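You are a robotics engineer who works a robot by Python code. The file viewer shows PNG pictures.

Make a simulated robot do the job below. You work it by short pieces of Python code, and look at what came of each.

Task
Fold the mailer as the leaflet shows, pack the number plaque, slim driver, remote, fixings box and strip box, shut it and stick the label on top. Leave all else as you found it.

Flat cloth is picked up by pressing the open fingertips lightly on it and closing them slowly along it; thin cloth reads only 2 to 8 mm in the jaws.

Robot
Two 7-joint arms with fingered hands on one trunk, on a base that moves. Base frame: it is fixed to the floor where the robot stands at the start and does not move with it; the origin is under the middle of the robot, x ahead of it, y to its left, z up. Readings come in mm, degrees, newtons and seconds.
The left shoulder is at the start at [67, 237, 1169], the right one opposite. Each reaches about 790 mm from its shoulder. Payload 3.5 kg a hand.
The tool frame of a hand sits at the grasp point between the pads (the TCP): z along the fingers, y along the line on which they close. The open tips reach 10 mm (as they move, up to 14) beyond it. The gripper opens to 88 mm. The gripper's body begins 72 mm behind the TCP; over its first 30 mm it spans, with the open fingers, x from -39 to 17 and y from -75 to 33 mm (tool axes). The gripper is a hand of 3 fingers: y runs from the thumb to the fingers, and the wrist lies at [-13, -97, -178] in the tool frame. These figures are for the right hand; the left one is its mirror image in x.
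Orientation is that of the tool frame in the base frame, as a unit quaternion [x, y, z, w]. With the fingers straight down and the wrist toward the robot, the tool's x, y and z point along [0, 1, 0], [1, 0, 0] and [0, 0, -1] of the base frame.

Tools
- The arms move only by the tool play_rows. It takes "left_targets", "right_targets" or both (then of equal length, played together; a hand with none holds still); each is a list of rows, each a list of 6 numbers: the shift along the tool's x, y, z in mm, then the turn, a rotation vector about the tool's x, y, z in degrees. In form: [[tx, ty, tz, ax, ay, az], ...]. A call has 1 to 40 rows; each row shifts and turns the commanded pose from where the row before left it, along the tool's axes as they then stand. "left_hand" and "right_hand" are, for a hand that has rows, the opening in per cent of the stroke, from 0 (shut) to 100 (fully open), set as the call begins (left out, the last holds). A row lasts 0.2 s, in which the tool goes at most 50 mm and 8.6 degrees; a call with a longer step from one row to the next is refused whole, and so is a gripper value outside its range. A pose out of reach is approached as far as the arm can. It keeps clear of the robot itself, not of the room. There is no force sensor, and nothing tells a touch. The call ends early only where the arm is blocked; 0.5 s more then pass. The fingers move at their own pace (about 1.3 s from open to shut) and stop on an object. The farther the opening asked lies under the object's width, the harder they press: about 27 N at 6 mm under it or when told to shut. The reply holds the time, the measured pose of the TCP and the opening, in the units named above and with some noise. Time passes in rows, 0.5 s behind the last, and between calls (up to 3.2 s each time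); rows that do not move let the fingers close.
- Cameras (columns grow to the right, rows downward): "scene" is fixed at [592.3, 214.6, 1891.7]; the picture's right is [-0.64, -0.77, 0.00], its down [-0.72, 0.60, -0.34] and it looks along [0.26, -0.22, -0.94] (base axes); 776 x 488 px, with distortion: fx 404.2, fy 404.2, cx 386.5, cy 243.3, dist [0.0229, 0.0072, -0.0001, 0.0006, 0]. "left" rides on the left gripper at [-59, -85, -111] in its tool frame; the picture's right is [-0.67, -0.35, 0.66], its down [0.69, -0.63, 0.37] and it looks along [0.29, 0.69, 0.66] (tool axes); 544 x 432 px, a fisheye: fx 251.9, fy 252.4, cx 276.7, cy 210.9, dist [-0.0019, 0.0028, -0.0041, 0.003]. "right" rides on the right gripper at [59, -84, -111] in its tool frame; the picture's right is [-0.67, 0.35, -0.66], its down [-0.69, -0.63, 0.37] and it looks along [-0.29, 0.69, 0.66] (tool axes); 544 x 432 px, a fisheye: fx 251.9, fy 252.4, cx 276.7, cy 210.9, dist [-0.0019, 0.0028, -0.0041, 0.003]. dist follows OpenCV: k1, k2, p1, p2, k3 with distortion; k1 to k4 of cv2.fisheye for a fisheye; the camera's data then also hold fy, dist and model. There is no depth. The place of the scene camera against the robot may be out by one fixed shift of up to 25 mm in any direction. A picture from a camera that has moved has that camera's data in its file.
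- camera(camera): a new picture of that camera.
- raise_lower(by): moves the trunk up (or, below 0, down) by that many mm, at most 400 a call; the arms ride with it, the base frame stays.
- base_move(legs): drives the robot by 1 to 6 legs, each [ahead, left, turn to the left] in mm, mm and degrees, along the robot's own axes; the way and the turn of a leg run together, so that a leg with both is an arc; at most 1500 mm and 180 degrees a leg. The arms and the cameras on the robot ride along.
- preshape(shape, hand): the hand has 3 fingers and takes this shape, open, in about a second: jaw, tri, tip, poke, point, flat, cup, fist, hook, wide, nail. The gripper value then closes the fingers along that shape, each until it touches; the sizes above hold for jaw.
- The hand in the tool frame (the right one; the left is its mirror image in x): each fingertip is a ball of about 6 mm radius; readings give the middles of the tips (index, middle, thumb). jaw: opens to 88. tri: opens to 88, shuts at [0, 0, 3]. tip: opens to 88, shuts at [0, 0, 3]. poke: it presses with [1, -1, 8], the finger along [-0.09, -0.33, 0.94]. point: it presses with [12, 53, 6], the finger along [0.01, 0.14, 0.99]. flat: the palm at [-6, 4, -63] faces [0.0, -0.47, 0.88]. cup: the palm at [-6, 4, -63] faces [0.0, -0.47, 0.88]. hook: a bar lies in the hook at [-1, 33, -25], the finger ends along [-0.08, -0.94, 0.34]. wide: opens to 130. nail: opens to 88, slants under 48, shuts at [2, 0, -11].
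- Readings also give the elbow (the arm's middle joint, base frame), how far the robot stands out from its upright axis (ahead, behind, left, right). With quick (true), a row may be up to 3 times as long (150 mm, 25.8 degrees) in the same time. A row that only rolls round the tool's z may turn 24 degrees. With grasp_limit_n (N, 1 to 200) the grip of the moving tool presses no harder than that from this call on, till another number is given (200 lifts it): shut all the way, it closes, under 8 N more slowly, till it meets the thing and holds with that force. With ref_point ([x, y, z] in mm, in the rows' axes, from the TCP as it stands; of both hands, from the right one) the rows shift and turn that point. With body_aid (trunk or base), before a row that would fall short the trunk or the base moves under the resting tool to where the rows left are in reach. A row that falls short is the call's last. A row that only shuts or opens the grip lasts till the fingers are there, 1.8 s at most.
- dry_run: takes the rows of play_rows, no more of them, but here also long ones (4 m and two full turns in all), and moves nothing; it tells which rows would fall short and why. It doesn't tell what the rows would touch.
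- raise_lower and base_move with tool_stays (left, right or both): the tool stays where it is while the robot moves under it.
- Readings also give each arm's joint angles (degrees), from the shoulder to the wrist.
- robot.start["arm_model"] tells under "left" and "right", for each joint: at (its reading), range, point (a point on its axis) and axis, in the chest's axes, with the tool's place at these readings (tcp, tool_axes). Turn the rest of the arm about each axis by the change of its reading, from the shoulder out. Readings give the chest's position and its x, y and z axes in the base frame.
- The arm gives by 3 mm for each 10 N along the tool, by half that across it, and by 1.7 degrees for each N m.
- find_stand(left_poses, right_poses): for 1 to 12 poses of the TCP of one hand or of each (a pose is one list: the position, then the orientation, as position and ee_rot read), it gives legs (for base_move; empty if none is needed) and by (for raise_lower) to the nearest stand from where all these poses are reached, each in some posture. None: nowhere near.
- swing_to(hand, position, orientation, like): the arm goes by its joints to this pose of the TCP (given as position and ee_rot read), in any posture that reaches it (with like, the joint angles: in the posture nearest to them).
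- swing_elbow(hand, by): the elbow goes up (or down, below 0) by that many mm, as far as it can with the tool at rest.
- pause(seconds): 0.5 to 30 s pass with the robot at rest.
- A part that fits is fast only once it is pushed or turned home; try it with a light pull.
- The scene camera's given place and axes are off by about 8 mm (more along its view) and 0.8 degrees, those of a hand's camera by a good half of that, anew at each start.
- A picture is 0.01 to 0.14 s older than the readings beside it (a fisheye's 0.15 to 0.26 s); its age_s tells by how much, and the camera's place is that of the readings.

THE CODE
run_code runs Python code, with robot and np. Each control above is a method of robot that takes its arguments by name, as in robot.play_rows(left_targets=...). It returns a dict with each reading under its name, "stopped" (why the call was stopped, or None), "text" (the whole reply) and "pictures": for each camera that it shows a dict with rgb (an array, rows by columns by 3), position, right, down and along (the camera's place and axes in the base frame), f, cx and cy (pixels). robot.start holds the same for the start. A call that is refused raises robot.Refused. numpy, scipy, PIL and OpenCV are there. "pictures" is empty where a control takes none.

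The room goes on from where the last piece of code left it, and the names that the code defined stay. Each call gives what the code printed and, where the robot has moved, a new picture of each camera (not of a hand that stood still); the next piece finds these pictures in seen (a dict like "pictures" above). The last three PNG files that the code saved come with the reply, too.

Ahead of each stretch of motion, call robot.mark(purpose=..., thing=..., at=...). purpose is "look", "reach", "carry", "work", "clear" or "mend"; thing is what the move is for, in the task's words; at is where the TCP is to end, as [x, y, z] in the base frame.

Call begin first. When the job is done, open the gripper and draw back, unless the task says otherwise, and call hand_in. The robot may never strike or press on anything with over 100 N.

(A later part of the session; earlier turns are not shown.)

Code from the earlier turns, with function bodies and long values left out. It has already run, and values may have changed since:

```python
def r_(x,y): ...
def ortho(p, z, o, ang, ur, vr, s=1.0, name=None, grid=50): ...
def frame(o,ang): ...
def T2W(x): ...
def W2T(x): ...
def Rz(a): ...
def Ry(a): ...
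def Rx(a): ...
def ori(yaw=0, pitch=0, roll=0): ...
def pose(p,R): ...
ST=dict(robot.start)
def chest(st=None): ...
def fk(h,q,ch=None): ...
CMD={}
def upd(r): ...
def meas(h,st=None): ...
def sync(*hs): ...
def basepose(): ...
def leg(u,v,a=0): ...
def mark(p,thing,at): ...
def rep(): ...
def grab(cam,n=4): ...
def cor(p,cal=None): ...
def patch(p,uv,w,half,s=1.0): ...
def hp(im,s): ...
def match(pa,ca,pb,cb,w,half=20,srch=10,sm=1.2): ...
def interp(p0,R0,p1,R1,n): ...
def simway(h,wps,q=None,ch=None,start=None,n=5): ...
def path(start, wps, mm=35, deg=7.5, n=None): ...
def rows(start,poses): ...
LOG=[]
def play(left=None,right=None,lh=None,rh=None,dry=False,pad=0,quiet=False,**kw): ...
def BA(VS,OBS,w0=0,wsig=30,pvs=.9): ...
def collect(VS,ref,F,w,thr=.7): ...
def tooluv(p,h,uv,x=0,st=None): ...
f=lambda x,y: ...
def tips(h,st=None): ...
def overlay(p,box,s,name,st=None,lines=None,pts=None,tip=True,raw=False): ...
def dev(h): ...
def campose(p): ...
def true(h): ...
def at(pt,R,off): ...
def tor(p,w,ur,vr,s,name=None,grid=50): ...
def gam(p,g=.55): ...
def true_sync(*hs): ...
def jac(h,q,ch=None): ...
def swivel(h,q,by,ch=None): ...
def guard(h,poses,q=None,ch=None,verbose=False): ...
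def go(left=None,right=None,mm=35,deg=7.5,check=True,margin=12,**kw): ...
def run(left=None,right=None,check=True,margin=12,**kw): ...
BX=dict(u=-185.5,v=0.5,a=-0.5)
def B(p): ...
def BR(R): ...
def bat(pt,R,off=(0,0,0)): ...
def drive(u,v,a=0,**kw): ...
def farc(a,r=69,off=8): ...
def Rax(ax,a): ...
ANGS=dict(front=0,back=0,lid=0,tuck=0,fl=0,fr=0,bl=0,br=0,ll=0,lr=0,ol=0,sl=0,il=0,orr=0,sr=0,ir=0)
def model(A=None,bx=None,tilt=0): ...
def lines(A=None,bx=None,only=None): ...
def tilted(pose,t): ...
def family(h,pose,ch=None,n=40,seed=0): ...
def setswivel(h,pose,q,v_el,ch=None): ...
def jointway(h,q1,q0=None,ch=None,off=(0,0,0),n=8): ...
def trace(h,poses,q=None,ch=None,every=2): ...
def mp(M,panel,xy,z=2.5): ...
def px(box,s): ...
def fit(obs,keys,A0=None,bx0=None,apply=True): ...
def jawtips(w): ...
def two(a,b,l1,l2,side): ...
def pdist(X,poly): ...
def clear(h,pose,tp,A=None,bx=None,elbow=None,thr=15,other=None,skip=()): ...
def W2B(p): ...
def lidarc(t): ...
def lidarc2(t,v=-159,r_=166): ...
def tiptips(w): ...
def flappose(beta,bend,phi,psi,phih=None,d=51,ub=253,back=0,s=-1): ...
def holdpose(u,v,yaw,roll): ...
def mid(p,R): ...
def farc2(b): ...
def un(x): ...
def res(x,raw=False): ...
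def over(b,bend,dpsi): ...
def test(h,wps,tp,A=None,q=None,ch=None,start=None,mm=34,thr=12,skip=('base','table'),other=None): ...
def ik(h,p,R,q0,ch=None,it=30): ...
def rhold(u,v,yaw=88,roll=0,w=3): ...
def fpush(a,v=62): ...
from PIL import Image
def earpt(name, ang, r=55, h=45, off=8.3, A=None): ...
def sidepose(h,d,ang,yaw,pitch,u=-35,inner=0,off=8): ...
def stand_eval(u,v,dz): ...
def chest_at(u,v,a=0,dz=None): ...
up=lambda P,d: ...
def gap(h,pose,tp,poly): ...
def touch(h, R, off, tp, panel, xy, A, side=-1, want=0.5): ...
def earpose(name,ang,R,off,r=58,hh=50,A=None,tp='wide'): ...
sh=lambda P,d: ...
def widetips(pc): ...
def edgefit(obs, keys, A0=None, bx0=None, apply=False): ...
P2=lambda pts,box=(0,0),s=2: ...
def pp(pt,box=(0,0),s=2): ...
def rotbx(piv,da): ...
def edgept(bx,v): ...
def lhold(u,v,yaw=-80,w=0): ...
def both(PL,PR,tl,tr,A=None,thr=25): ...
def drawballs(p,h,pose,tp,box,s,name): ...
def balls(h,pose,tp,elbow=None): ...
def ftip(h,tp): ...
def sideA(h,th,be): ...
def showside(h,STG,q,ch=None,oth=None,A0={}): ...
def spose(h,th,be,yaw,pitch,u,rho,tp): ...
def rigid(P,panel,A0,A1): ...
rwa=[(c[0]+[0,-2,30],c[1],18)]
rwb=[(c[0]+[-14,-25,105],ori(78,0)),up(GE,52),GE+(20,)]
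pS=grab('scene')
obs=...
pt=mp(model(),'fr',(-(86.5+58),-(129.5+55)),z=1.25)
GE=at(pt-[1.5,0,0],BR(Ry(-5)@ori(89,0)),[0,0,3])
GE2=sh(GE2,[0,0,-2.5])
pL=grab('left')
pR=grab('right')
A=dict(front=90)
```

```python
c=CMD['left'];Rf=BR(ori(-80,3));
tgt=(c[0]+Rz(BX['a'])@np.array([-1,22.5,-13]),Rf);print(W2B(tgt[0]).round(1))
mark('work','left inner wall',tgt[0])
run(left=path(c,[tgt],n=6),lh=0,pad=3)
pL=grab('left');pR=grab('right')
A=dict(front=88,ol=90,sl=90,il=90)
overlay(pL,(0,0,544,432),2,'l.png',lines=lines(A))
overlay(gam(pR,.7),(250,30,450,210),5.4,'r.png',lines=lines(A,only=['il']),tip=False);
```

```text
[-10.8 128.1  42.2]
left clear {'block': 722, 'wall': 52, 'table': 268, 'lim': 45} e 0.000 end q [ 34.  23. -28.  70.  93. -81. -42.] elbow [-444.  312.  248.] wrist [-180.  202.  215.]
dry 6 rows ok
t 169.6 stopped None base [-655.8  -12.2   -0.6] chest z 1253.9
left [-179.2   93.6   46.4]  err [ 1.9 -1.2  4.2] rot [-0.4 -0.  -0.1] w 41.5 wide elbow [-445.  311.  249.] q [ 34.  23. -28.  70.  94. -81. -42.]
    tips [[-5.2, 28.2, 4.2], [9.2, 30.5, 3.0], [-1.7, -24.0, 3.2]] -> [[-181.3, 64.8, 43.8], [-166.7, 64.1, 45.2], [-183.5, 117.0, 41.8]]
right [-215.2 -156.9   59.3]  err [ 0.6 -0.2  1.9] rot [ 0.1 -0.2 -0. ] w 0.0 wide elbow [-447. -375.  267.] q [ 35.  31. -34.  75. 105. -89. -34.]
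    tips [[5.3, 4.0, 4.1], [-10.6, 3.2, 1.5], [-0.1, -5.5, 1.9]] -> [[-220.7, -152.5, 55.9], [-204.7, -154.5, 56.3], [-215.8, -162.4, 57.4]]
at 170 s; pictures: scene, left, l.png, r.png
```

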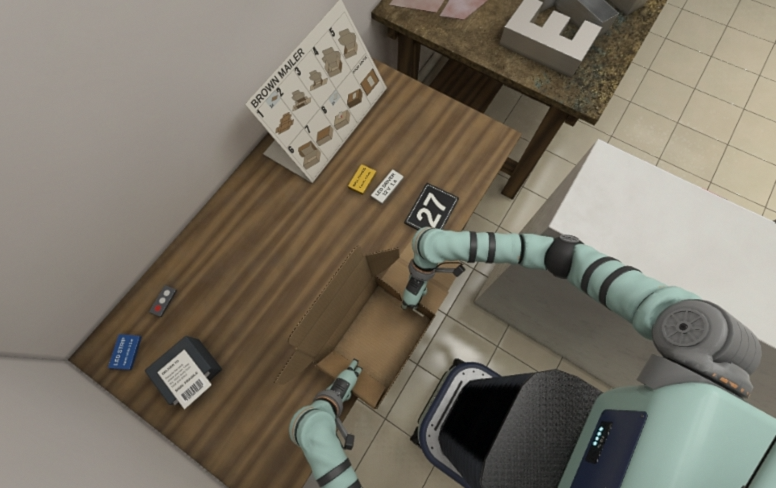

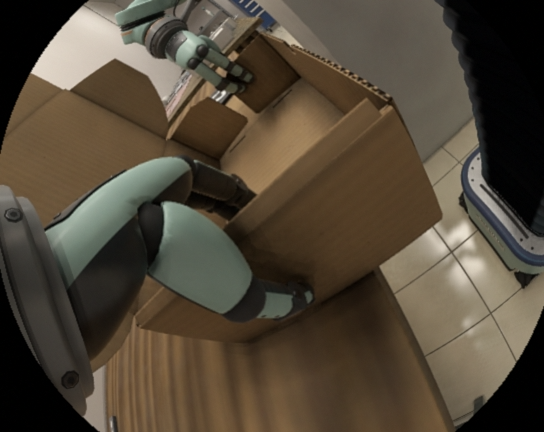

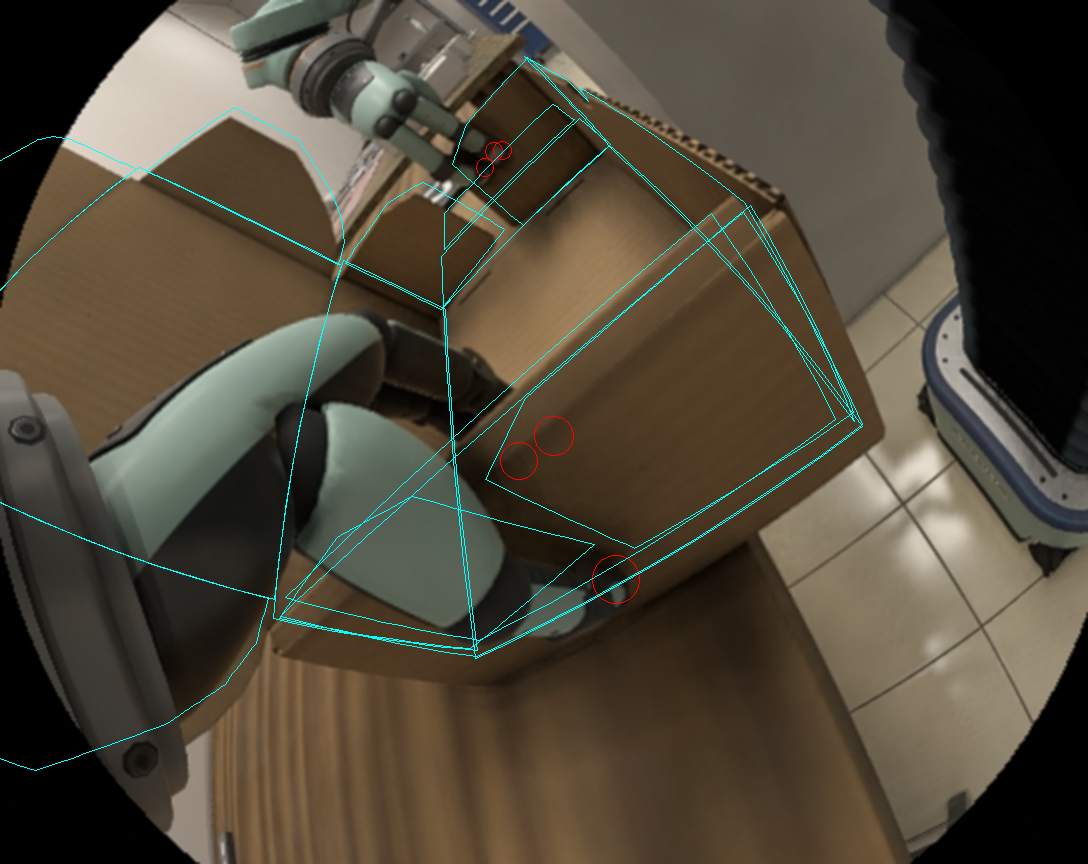

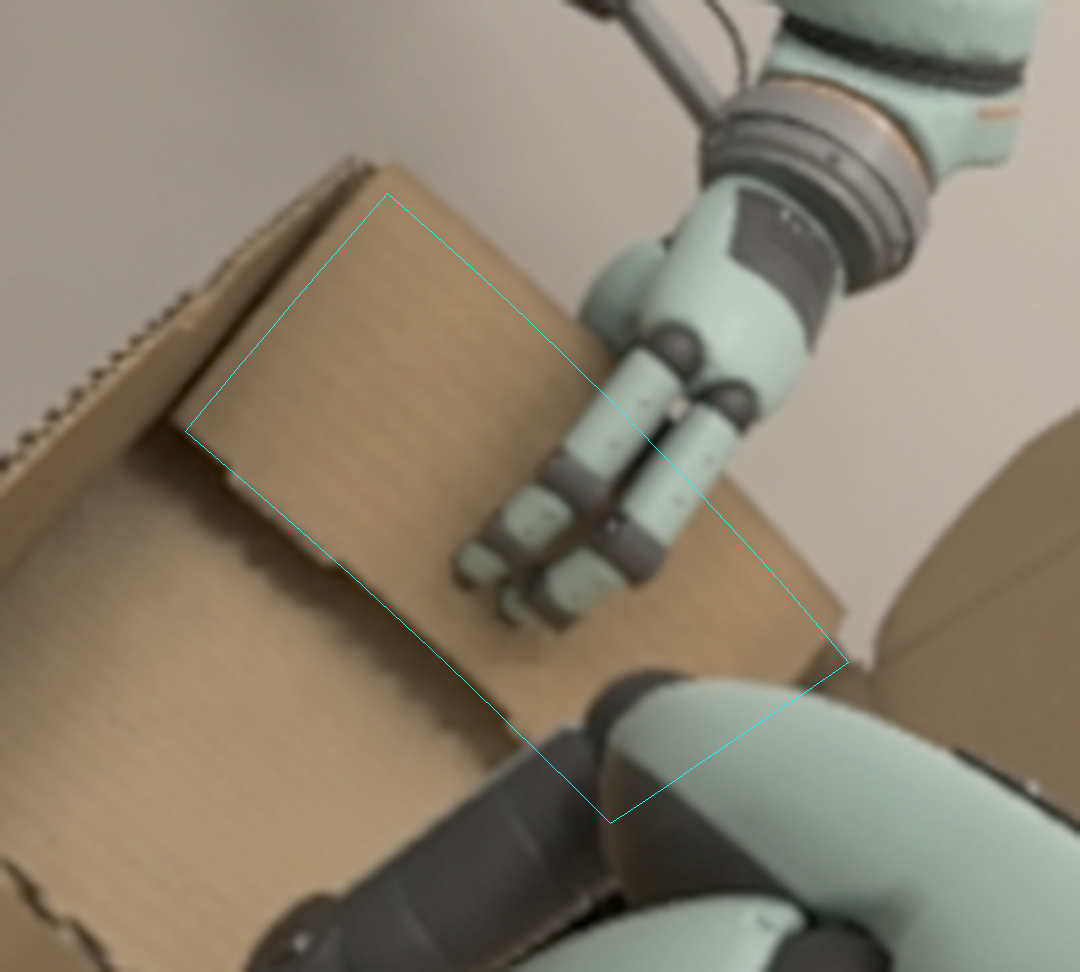

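```python
pS=grab('scene')
rb=((250,30),5.4)
obs=[(pL,'ol',(-87,133),pp((885,435))),(pL,'ol',(87,133),pp((490,686))),(pL,'front',(-174,129.5),pp((783,192))),(pL,'front',(-174,-129.5),pp((530,62))),(pL,'base',(86.5,-131),pp((447,309))),(pL,'ol',(-87,221),pp((782,212))),(pL,'ol',(87,221),pp((273,648))),
(pL,'lid',(343.5,-122),pp((138,180))),(pL,'back',(174.5,-129.5),pp((340,272))),(pL,'il',(-83,228.5),pp((735,197))),
(pR,'il',(-81,314),pp((173,418),*rb)),(pR,'il',(-83,228.5),pp((378,172),*rb)),(pR,'il',(83,228.5),pp((846,612),*rb)),(pR,'front',(-174,129.5),pp((352,160),*rb))]
_=fit(obs,['u','v','a','front','back','lid','ol','sl','il'],dict(front=88,ol=90,sl=60,il=90),dict(v=-25))
overlay(gam(pL,.7),(0,0,544,432),2,'l.png',lines=lines())
overlay(pR,(0,0,544,432),2,'r.png',lines=lines())
overlay(gam(pL,.6),(100,250,230,380),7,'a.png',tip=False);
```

```text
{'u': -177.4, 'v': -25.2, 'a': -1.5, 'front': 86.9, 'back': 83.8, 'lid': 0.1, 'ol': 89.7, 'sl': 47.5, 'il': 95.0} res [-0.5 -2.9 -1.4 -3.3  1.9  1.1 -4.2 -0.6 -3.4  6.1 -0.3 -0.4  4.9 -1.1 -4.8 -0.3 -0.9 -0.4  1.9  0.7  0.3  0.2  2.6 -1.4  0.2  1.2  0.8 -0.1]
at 170 s; pictures: l.png, r.png, a.png
```

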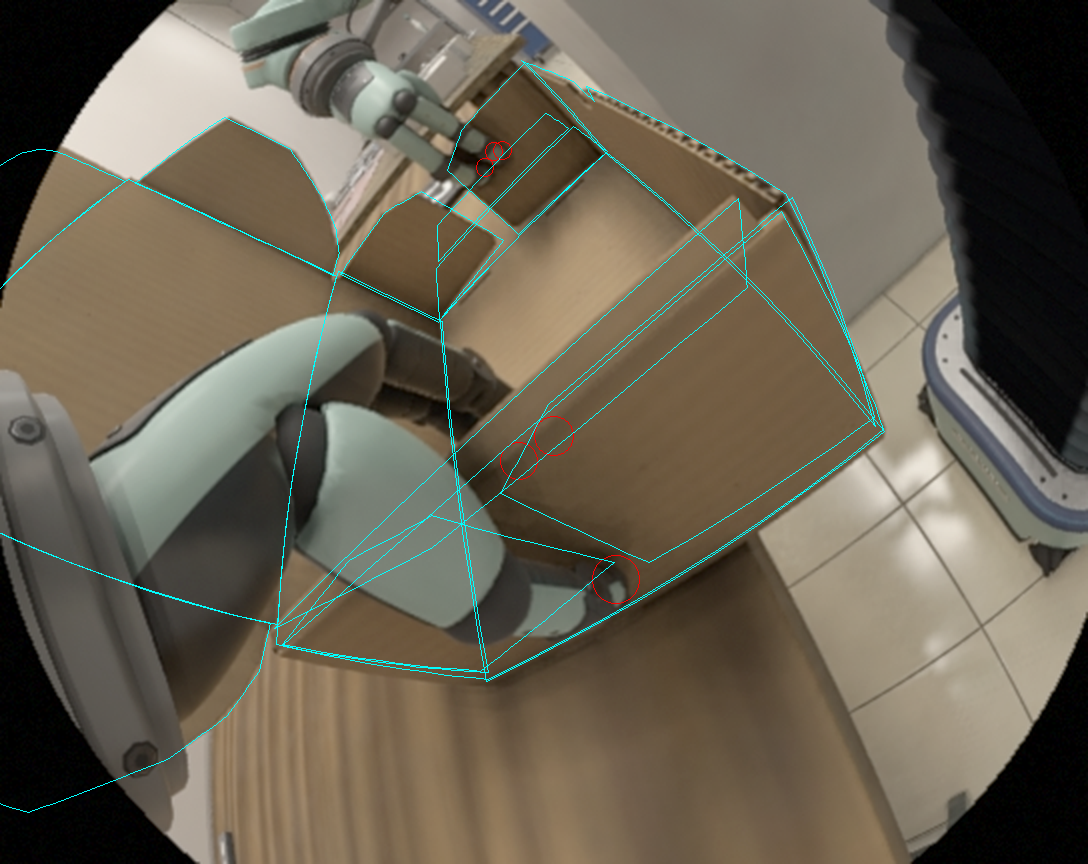

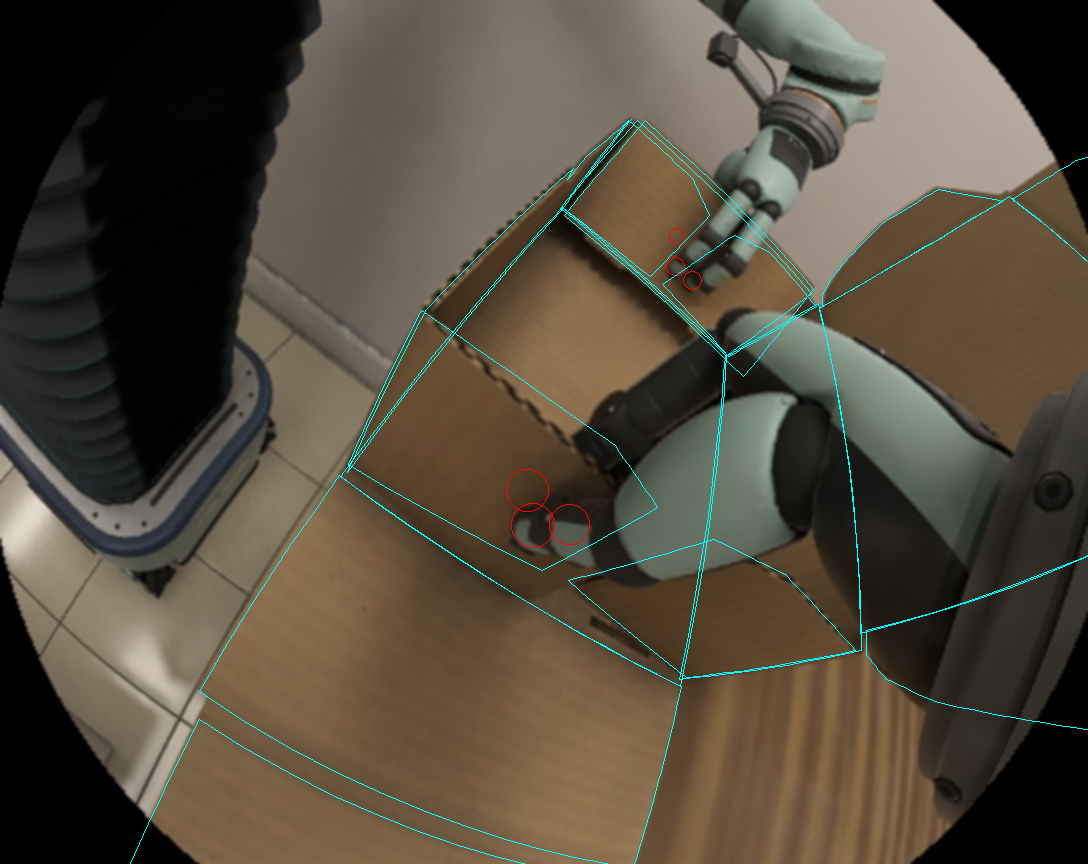

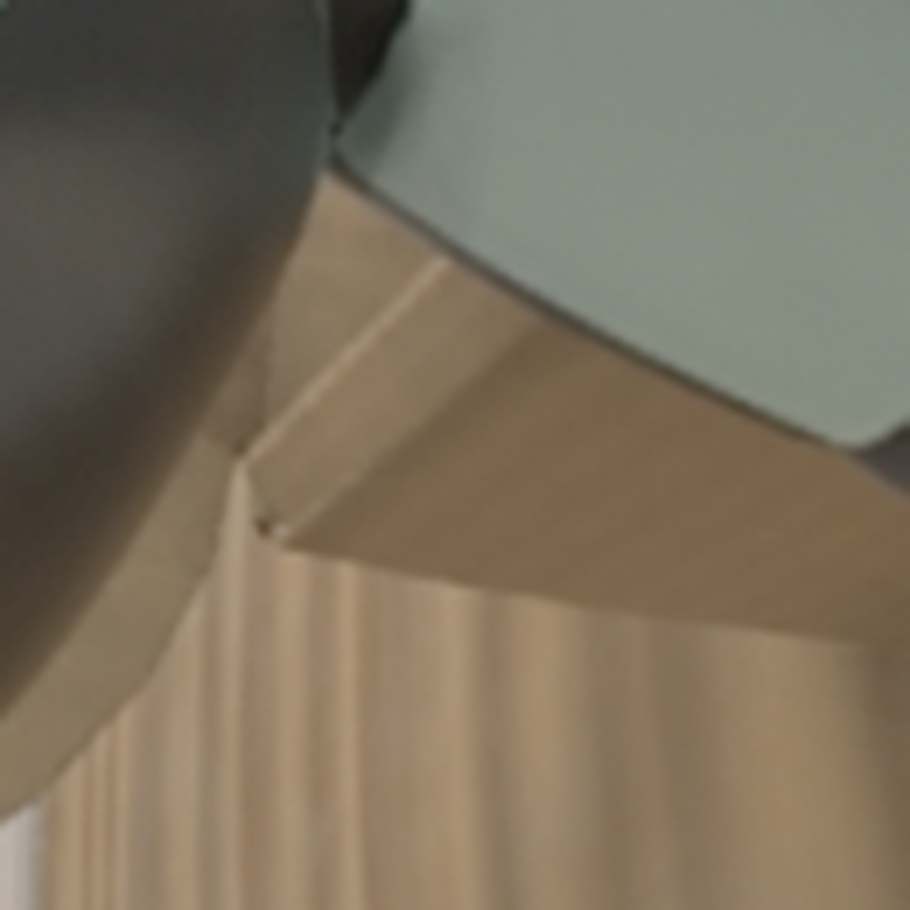

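```python
r=robot.play_rows(left_targets=[[0]*6]*2,left_hand=0);upd(r);print(r['text'][:400]);rep()
```

```text
clock: 170.1
left_position: [675.6, 282.0, 825.3]
left_ee_rot: [0.977, 0.211, 0.006, 0.029]
left_gripper_width: 41.5
left_shape: wide
left_fingertips: [[-5.2, 28.2, 4.2], [9.2, 30.5, 3.0], [-1.7, -24.0, 3.2]]
left_joint angles: [33.9, 23.4, -28.3, 70.4, 94.0, -81.1, -41.9]
left_elbow: [355.8, 406.9, 1027.7]
right_position: [719.0, 32.7, 838.2]
right_ee_rot: [-0.117, 0.991, -0.008, -0.068]
right_gr
t 170.1 stopped None base [-655.8  -12.2   -0.6] chest z 1253.9
left [-179.2   93.6   46.4]  err [ 1.9 -1.2  4.2] rot [-0.4 -0.  -0.1] w 41.5 wide elbow [-445.  311.  249.] q [ 34.  23. -28.  70.  94. -81. -42.]
    tips [[-5.2, 28.2, 4.2], [9.2, 30.5, 3.0], [-1.7, -24.0, 3.2]] -> [[-181.3, 64.8, 43.8], [-166.7, 64.1, 45.2], [-183.5, 117.0, 41.8]]
right [-215.2 -156.9   59.3]  err [ 0.6 -0.2  1.9] rot [ 0.1 -0.2 -0. ] w 0.0 wide elbow [-447. -375.  267.] q [ 35.  31. -34.  75. 105. -89. -34.]
    tips [[5.3, 4.0, 4.1], [-10.6, 3.2, 1.5], [-0.1, -5.5, 1.9]] -> [[-220.7, -152.5, 55.9], [-204.7, -154.5, 56.3], [-215.8, -162.4, 57.4]]
at 170 s; pictures: scene
```

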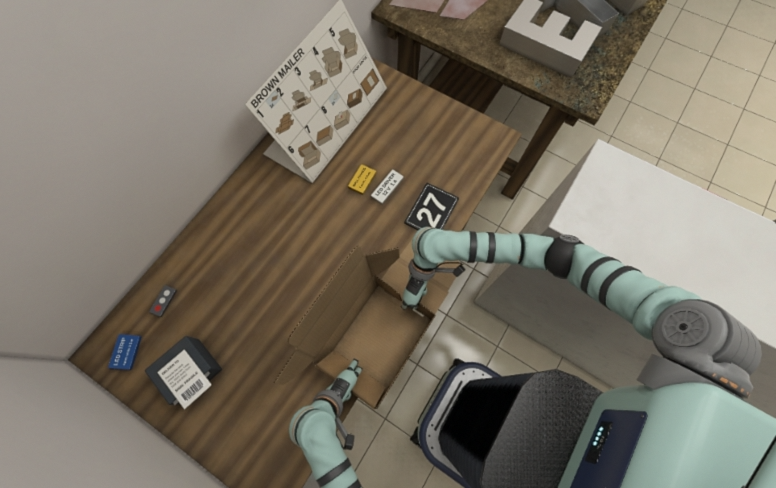

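```python
import linecache,re
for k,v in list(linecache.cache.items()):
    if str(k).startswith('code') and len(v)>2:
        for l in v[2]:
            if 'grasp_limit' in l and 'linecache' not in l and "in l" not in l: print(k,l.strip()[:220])
print([ (l['clock'],l['left_gripper_width']) for l in LOG[-6:]])
print(LOG[-1]['text'][-700:])
```

```text
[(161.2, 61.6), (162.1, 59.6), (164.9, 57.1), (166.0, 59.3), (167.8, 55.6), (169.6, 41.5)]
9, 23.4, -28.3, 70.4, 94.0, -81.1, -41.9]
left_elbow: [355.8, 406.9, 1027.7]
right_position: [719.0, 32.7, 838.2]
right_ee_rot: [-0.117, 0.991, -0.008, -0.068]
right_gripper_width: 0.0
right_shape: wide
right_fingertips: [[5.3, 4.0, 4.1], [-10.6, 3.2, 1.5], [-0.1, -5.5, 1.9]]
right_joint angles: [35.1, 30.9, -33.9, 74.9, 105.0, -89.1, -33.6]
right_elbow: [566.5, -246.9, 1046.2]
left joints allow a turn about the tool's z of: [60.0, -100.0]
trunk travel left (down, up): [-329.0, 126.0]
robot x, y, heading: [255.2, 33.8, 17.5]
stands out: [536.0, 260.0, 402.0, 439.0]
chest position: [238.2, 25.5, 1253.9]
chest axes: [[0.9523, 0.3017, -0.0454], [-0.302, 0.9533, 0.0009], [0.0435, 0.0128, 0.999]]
at 170 s; pictures: none, as the robot has not moved
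```

```python
r=robot.play_rows(left_targets=[[0]*6]*2,left_hand=0,grasp_limit_n=35);upd(r);print(r['stopped']);rep()
```

```text
None
t 170.8 stopped None base [-655.8  -12.2   -0.6] chest z 1253.9
left [-179.1   93.6   46.3]  err [ 2.  -1.1  4.1] rot [-0.4 -0.  -0.1] w 41.8 wide elbow [-445.  311.  249.] q [ 34.  23. -28.  70.  94. -81. -42.]
    tips [[-5.2, 28.2, 4.2], [9.2, 30.5, 3.0], [-1.7, -24.0, 3.2]] -> [[-181.1, 64.8, 43.7], [-166.6, 64.2, 45.1], [-183.4, 117.1, 41.7]]
right [-214.8 -156.6   59.3]  err [1.  0.1 1.9] rot [ 0.  -0.1 -0.1] w 0.0 wide elbow [-447. -375.  267.] q [ 35.  31. -34.  75. 105. -89. -34.]
    tips [[5.3, 4.0, 4.1], [-8.4, 4.2, 2.2], [-0.1, -5.5, 1.9]] -> [[-220.3, -152.2, 55.9], [-206.5, -153.1, 55.9], [-215.4, -162.1, 57.4]]
at 171 s; pictures: scene
```

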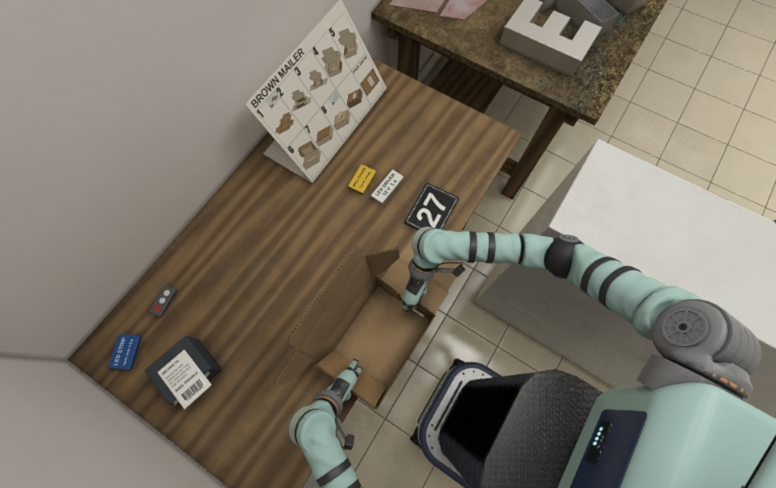

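```python
pL=grab('left',16);pR=grab('right',12)
overlay(gam(pL,.7),(340,70,420,140),13,'a.png',tip=False)
overlay(gam(pL,.55),(180,150,340,340),6,'l.png',tip=False)
overlay(gam(pR,.7),(270,40,430,200),6.5,'r.png',tip=False);
```

```text
at 171 s; pictures: a.png, l.png, r.png
```

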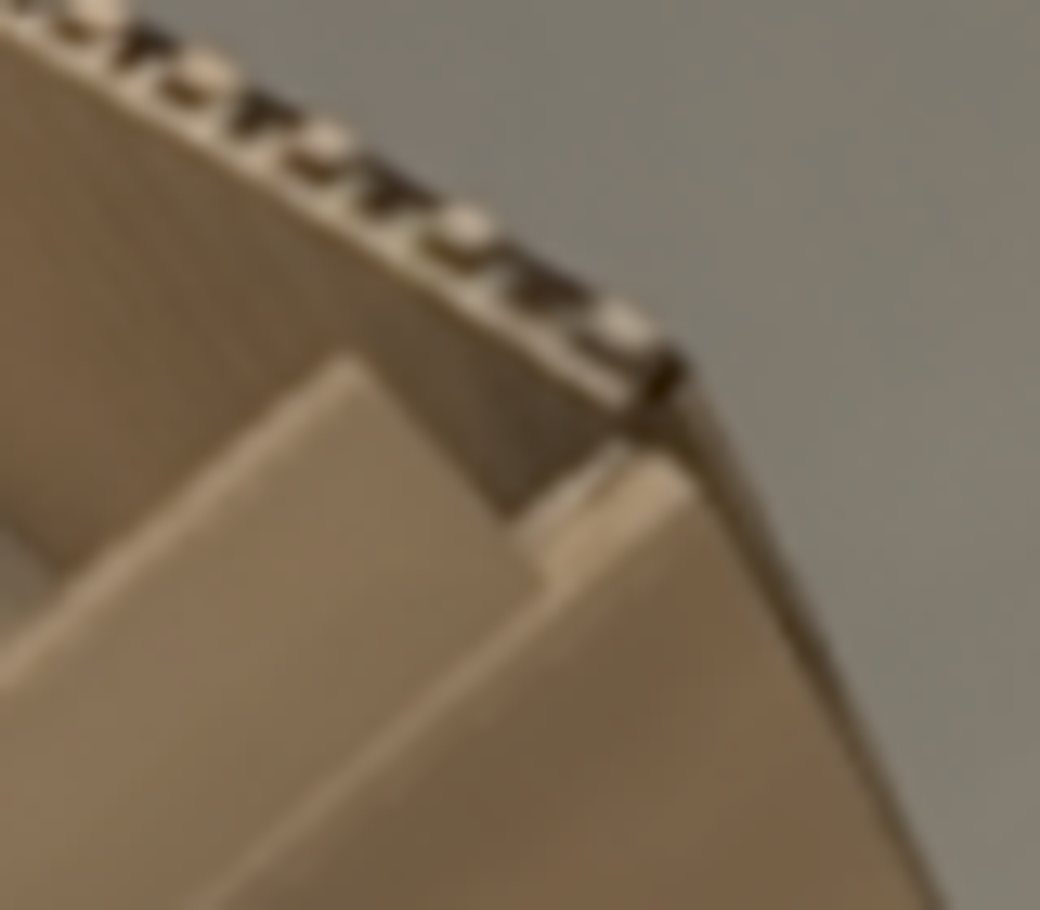

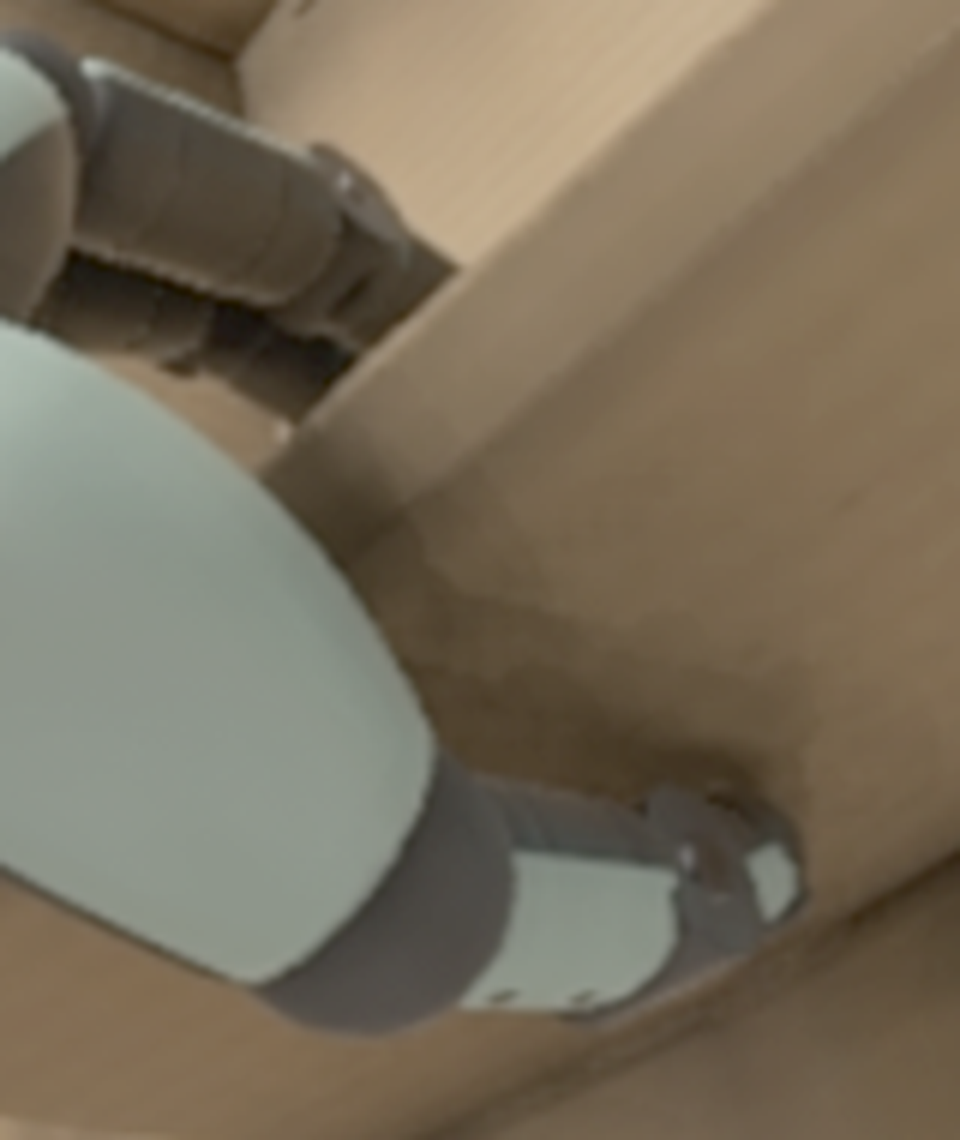

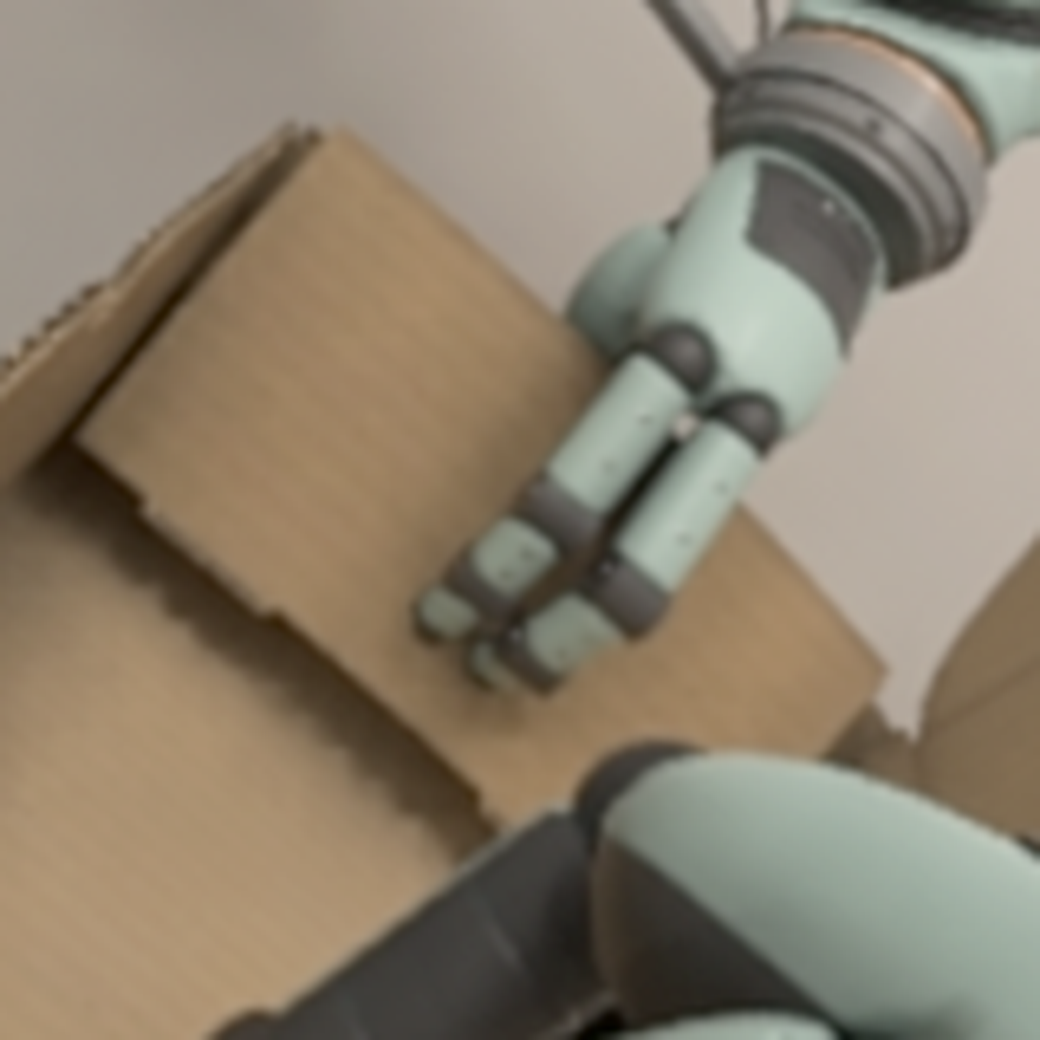

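```python
r=robot.play_rows(left_targets=[[0]*6]*2,left_hand=14,grasp_limit_n=200);upd(r);print(r['stopped']);rep()
```

```text
None
t 171.4 stopped None base [-655.8  -12.2   -0.6] chest z 1253.9
left [-179.1   93.6   46.3]  err [ 2.  -1.1  4.1] rot [-0.4 -0.  -0.1] w 41.8 wide elbow [-445.  311.  249.] q [ 34.  23. -28.  70.  94. -81. -42.]
    tips [[-5.2, 28.2, 4.2], [9.2, 30.5, 3.0], [-1.7, -24.0, 3.2]] -> [[-181.1, 64.8, 43.7], [-166.6, 64.2, 45.1], [-183.4, 117.1, 41.7]]
right [-214.9 -156.6   59.4]  err [0.9 0.1 2. ] rot [ 0.1 -0.2 -0.1] w 0.0 wide elbow [-445. -375.  265.] q [ 35.  31. -34.  75. 105. -89. -34.]
    tips [[5.3, 4.0, 4.1], [-7.7, 4.7, 2.2], [-0.1, -5.5, 1.9]] -> [[-220.4, -152.1, 56.0], [-207.2, -152.5, 56.1], [-215.5, -162.1, 57.5]]
at 171 s; pictures: scene
```

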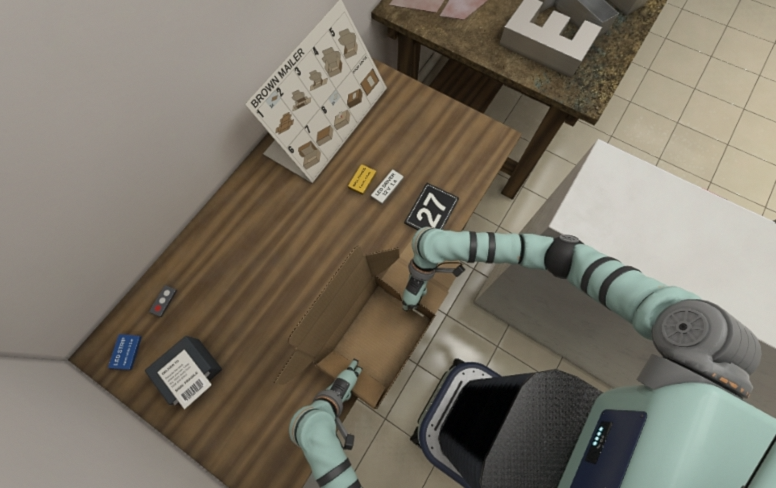

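```python
r=robot.play_rows(left_targets=[[0]*6],left_hand=36);upd(r);print(r['clock'],r['left_gripper_width'],r['left_fingertips'],dev('left'))
r=robot.play_rows(left_targets=[[0]*6]*2,left_hand=0);upd(r);print(r['stopped']);rep()
```

```text
172.5 48.0 [[-4.4, 30.0, 3.7], [10.1, 30.8, 3.8], [-0.1, -30.1, 2.8]] (array([ 2.6, -1.2,  3.9]), array([-0.41, -0.13, -0.1 ]))
None
t 174.0 stopped None base [-655.8  -12.2   -0.6] chest z 1253.2
left [-179.5   94.9   43.7]  err [1.6 0.2 1.5] rot [-0.3 -0.1 -0.1] w 41.3 wide elbow [-444.  313.  248.] q [ 34.  24. -28.  70.  94. -81. -42.]
    tips [[-4.4, 30.0, 3.7], [9.4, 31.4, 2.6], [-0.1, -21.1, 1.7]] -> [[-180.6, 64.5, 41.7], [-166.7, 64.7, 42.9], [-181.9, 115.8, 40.8]]
right [-214.5 -156.3   60.4]  err [1.3 0.4 3. ] rot [ 0.  -0.1 -0. ] w 0.0 wide elbow [-446. -375.  268.] q [ 35.  31. -34.  75. 105. -89. -34.]
    tips [[5.3, 4.0, 4.1], [-7.7, 4.7, 2.2], [-0.1, -5.5, 1.9]] -> [[-220.0, -151.9, 57.0], [-206.8, -152.2, 57.1], [-215.1, -161.8, 58.5]]
at 174 s; pictures: scene
```

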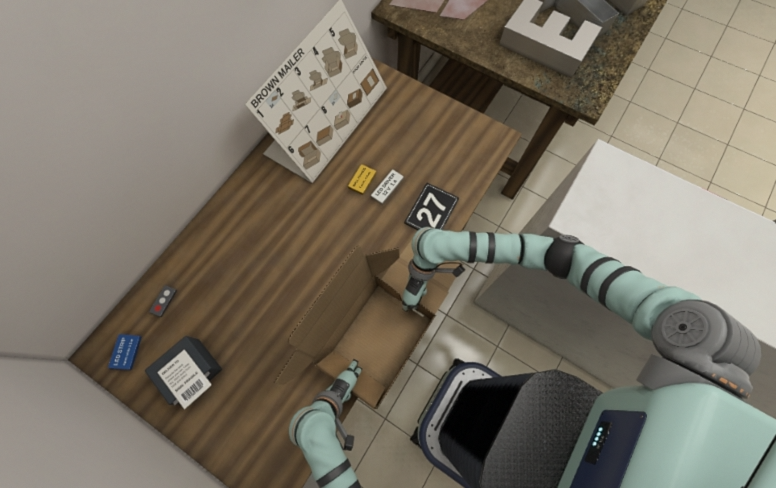

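```python
import inspect
pS=grab('scene');pL=grab('left');pR=grab('right')
rep()
Image.fromarray(pS['rgb']).resize((1552,976),Image.LANCZOS).save('s.png')
Image.fromarray(pL['rgb']).resize((1088,864),Image.LANCZOS).save('l.png')
Image.fromarray(pR['rgb']).resize((1088,864),Image.LANCZOS).save('r.png')
```

```text
t 174.0 stopped None base [-655.8  -12.2   -0.6] chest z 1253.2
left [-179.5   94.9   43.7]  err [1.6 0.2 1.5] rot [-0.3 -0.1 -0.1] w 41.3 wide elbow [-444.  313.  248.] q [ 34.  24. -28.  70.  94. -81. -42.]
    tips [[-4.4, 30.0, 3.7], [9.4, 31.4, 2.6], [-0.1, -21.1, 1.7]] -> [[-180.6, 64.5, 41.7], [-166.7, 64.7, 42.9], [-181.9, 115.8, 40.8]]
right [-214.5 -156.3   60.4]  err [1.3 0.4 3. ] rot [ 0.  -0.1 -0. ] w 0.0 wide elbow [-446. -375.  268.] q [ 35.  31. -34.  75. 105. -89. -34.]
    tips [[5.3, 4.0, 4.1], [-7.7, 4.7, 2.2], [-0.1, -5.5, 1.9]] -> [[-220.0, -151.9, 57.0], [-206.8, -152.2, 57.1], [-215.1, -161.8, 58.5]]
at 174 s; pictures: s.png, l.png, r.png
```

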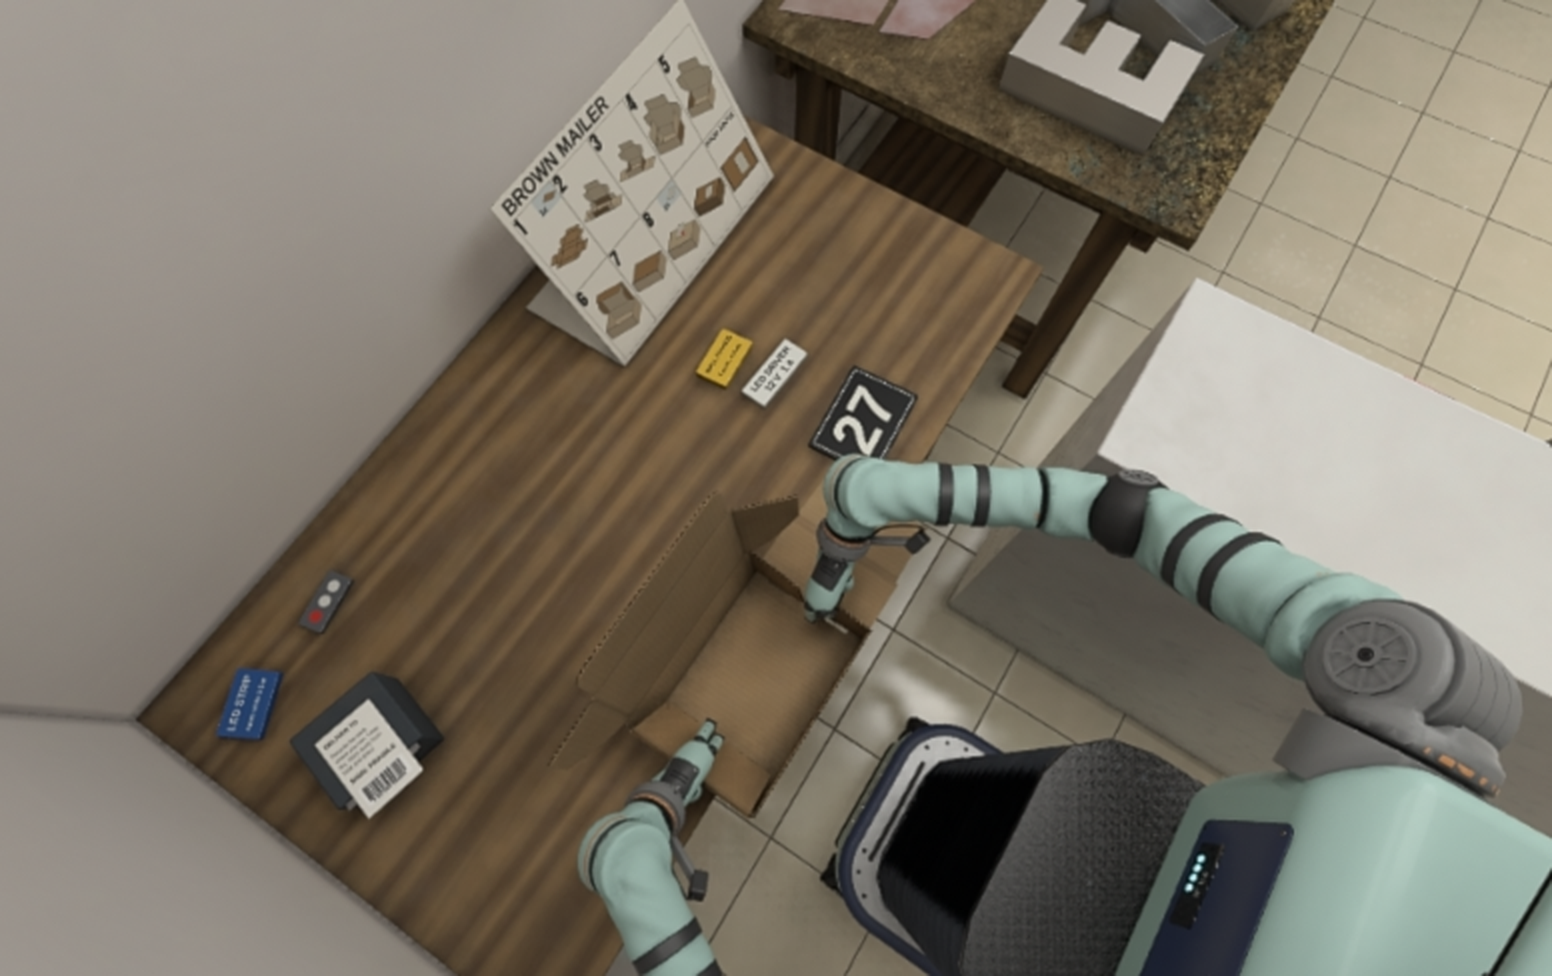

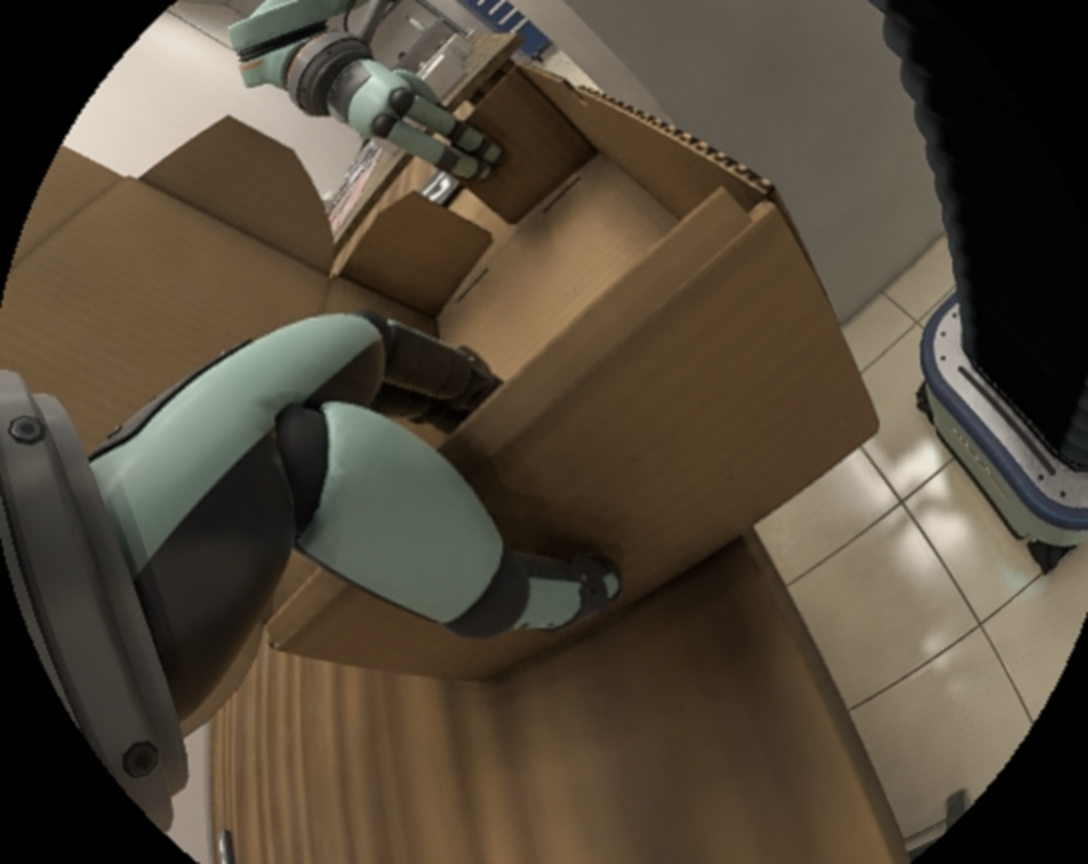

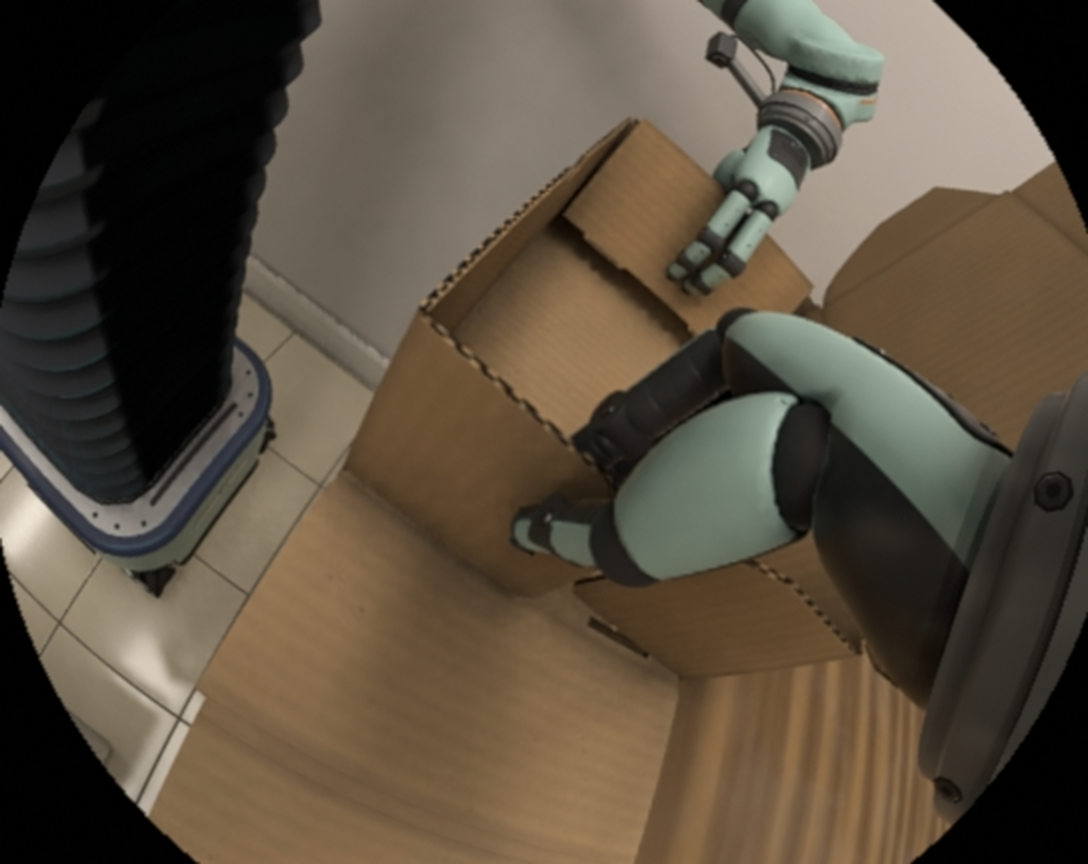

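```python
tpL=[np.array(t)*np.array([-1,1,1]) for t in ST['left_fingertips']]
print(tpL)
ANGS.update(sl=75,il=75)
M=model()
tl=tips('left');print('tips box',[W2B(t).round(1) for t in tl] if True else '')
print(clear('left',meas('left'),tpL,thr=12))
thL=np.array(ST['left_fingertips'][2])
for tilt in (0,5):
  for yaw in(-80,-65,-50,-40,-35,-30,-25,-20,-15):
    R=Rx(-tilt)@ori(yaw,3*(yaw+20)/-60 if yaw<-20 else 0)
    P_=bat([-8,141,41],R,thL)
    t=[W2B(P_[0]+P_[1]@np.array(x)).round(1).tolist() for x in ST['left_fingertips']]
    print(tilt,yaw,t,{k:v for k,v in clear('left',P_,tpL,dict(sl=90,il=90),thr=6).items() if 'ol' in k or 'il' in k})
```

```text
[array([ 4.4, 30. ,  3.7]), array([-9.4, 31.4,  2.6]), array([  0.1, -21.1,   1.7])]
tips box [array([-5.5, 89.5, 41.7]), array([ 8.4, 90.1, 42.9]), array([ -8.2, 140.8,  40.8])]
{'thumb/fl': 7, 'thumb/ol': 1, 'thumbbase/ol': 0, 'palm/il': 11, 'index/il': 0, 'middle/il': 0, 'thumb/il': 6, 'thumbbase/il': 3}
0 -80 [[-3.4, 89.9, 41.7], [10.5, 91.0, 42.8], [-8.0, 141.0, 41.0]] {'thumb/ol': 1, 'thumbbase/ol': 0, 'thumbbase/il': 4}
0 -65 [[9.7, 92.8, 41.0], [22.8, 97.4, 42.2], [-8.0, 141.0, 41.0]] {'thumb/ol': 0, 'thumbbase/ol': 0, 'thumb/il': 6, 'thumbbase/il': 3}
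0 -50 [[21.6, 99.1, 40.3], [33.0, 106.9, 41.5], [-8.0, 141.0, 41.0]] {'thumb/ol': -1, 'thumbbase/ol': -1, 'thumb/il': 5, 'thumbbase/il': 3}
0 -40 [[28.4, 104.8, 39.9], [38.3, 114.5, 41.0], [-8.0, 141.0, 41.0]] {'thumb/ol': -1, 'thumbbase/ol': -1, 'middle/il': 5, 'thumb/il': 4, 'thumbbase/il': 3}
0 -35 [[31.4, 108.2, 39.7], [40.5, 118.7, 40.8], [-8.0, 141.0, 41.0]] {'thumb/ol': -1, 'thumbbase/ol': -1, 'middle/il': 1, 'thumb/il': 4, 'thumbbase/il': 3}
0 -30 [[34.1, 111.7, 39.4], [42.2, 123.0, 40.6], [-8.0, 141.0, 41.0]] {'middle/ol': 2, 'thumb/ol': -1, 'thumbbase/ol': -1, 'middle/il': -4, 'thumb/il': 4, 'thumbbase/il': 3}
0 -25 [[36.5, 115.5, 39.2], [43.6, 127.4, 40.3], [-8.0, 141.0, 41.0]] {'middle/ol': -3, 'thumb/ol': -2, 'thumbbase/ol': -1, 'index/il': 4, 'middle/il': -7, 'thumb/il': 4, 'thumbbase/il': 3}
0 -20 [[38.5, 119.5, 39.0], [44.6, 132.0, 40.1], [-8.0, 141.0, 41.0]] {'index/ol': 5, 'middle/ol': -7, 'thumb/ol': -2, 'thumbbase/ol': -1, 'index/il': 0, 'middle/il': -9, 'thumb/il': 4, 'thumbbase/il': 3}
0 -15 [[40.2, 123.6, 39.0], [45.2, 136.6, 40.1], [-8.0, 141.0, 41.0]] {'index/ol': 1, 'middle/ol': -9, 'thumb/ol': -2, 'thumbbase/ol': 0, 'index/il': -4, 'middle/il': -4, 'thumb/il': 4, 'thumbbase/il': 3}
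5 -80 [[-3.4, 90.1, 46.1], [10.5, 91.3, 47.2], [-8.0, 141.0, 41.0]] {'thumb/ol': 1, 'thumbbase/ol': 4}
5 -65 [[9.7, 93.0, 45.2], [22.8, 97.7, 46.0], [-8.0, 141.0, 41.0]] {'thumb/ol': 1, 'thumbbase/ol': 3}
5 -50 [[21.6, 99.2, 44.0], [33.0, 107.1, 44.4], [-8.0, 141.0, 41.0]] {'thumb/ol': 1, 'thumbbase/ol': 3}
5 -40 [[28.4, 104.9, 43.0], [38.3, 114.6, 43.3], [-8.0, 141.0, 41.0]] {'thumb/ol': 1, 'thumbbase/ol': 3, 'middle/il': 5}
5 -35 [[31.4, 108.2, 42.5], [40.5, 118.7, 42.7], [-8.0, 141.0, 41.0]] {'middle/ol': 6, 'thumb/ol': 1, 'thumbbase/ol': 3, 'middle/il': 0}
5 -30 [[34.1, 111.7, 42.0], [42.2, 123.0, 42.1], [-8.0, 141.0, 41.0]] {'middle/ol': 1, 'thumb/ol': 1, 'thumbbase/ol': 3, 'middle/il': -4}
5 -25 [[36.5, 115.4, 41.5], [43.6, 127.4, 41.5], [-8.0, 141.0, 41.0]] {'middle/ol': -4, 'thumb/ol': 1, 'thumbbase/ol': 3, 'index/il': 4, 'middle/il': -9}
5 -20 [[38.5, 119.4, 40.9], [44.6, 131.9, 40.9], [-8.0, 141.0, 41.0]] {'index/ol': 5, 'middle/ol': -9, 'thumb/ol': 1, 'thumbbase/ol': 3, 'index/il': 0, 'middle/il': -7}
5 -15 [[40.2, 123.5, 40.5], [45.2, 136.5, 40.5], [-8.0, 141.0, 41.0]] {'index/ol': 1, 'middle/ol': -7, 'thumb/ol': 1, 'thumbbase/ol': 3, 'index/il': -5, 'middle/il': -1}
at 174 s; pictures: none, as the robot has not moved
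```

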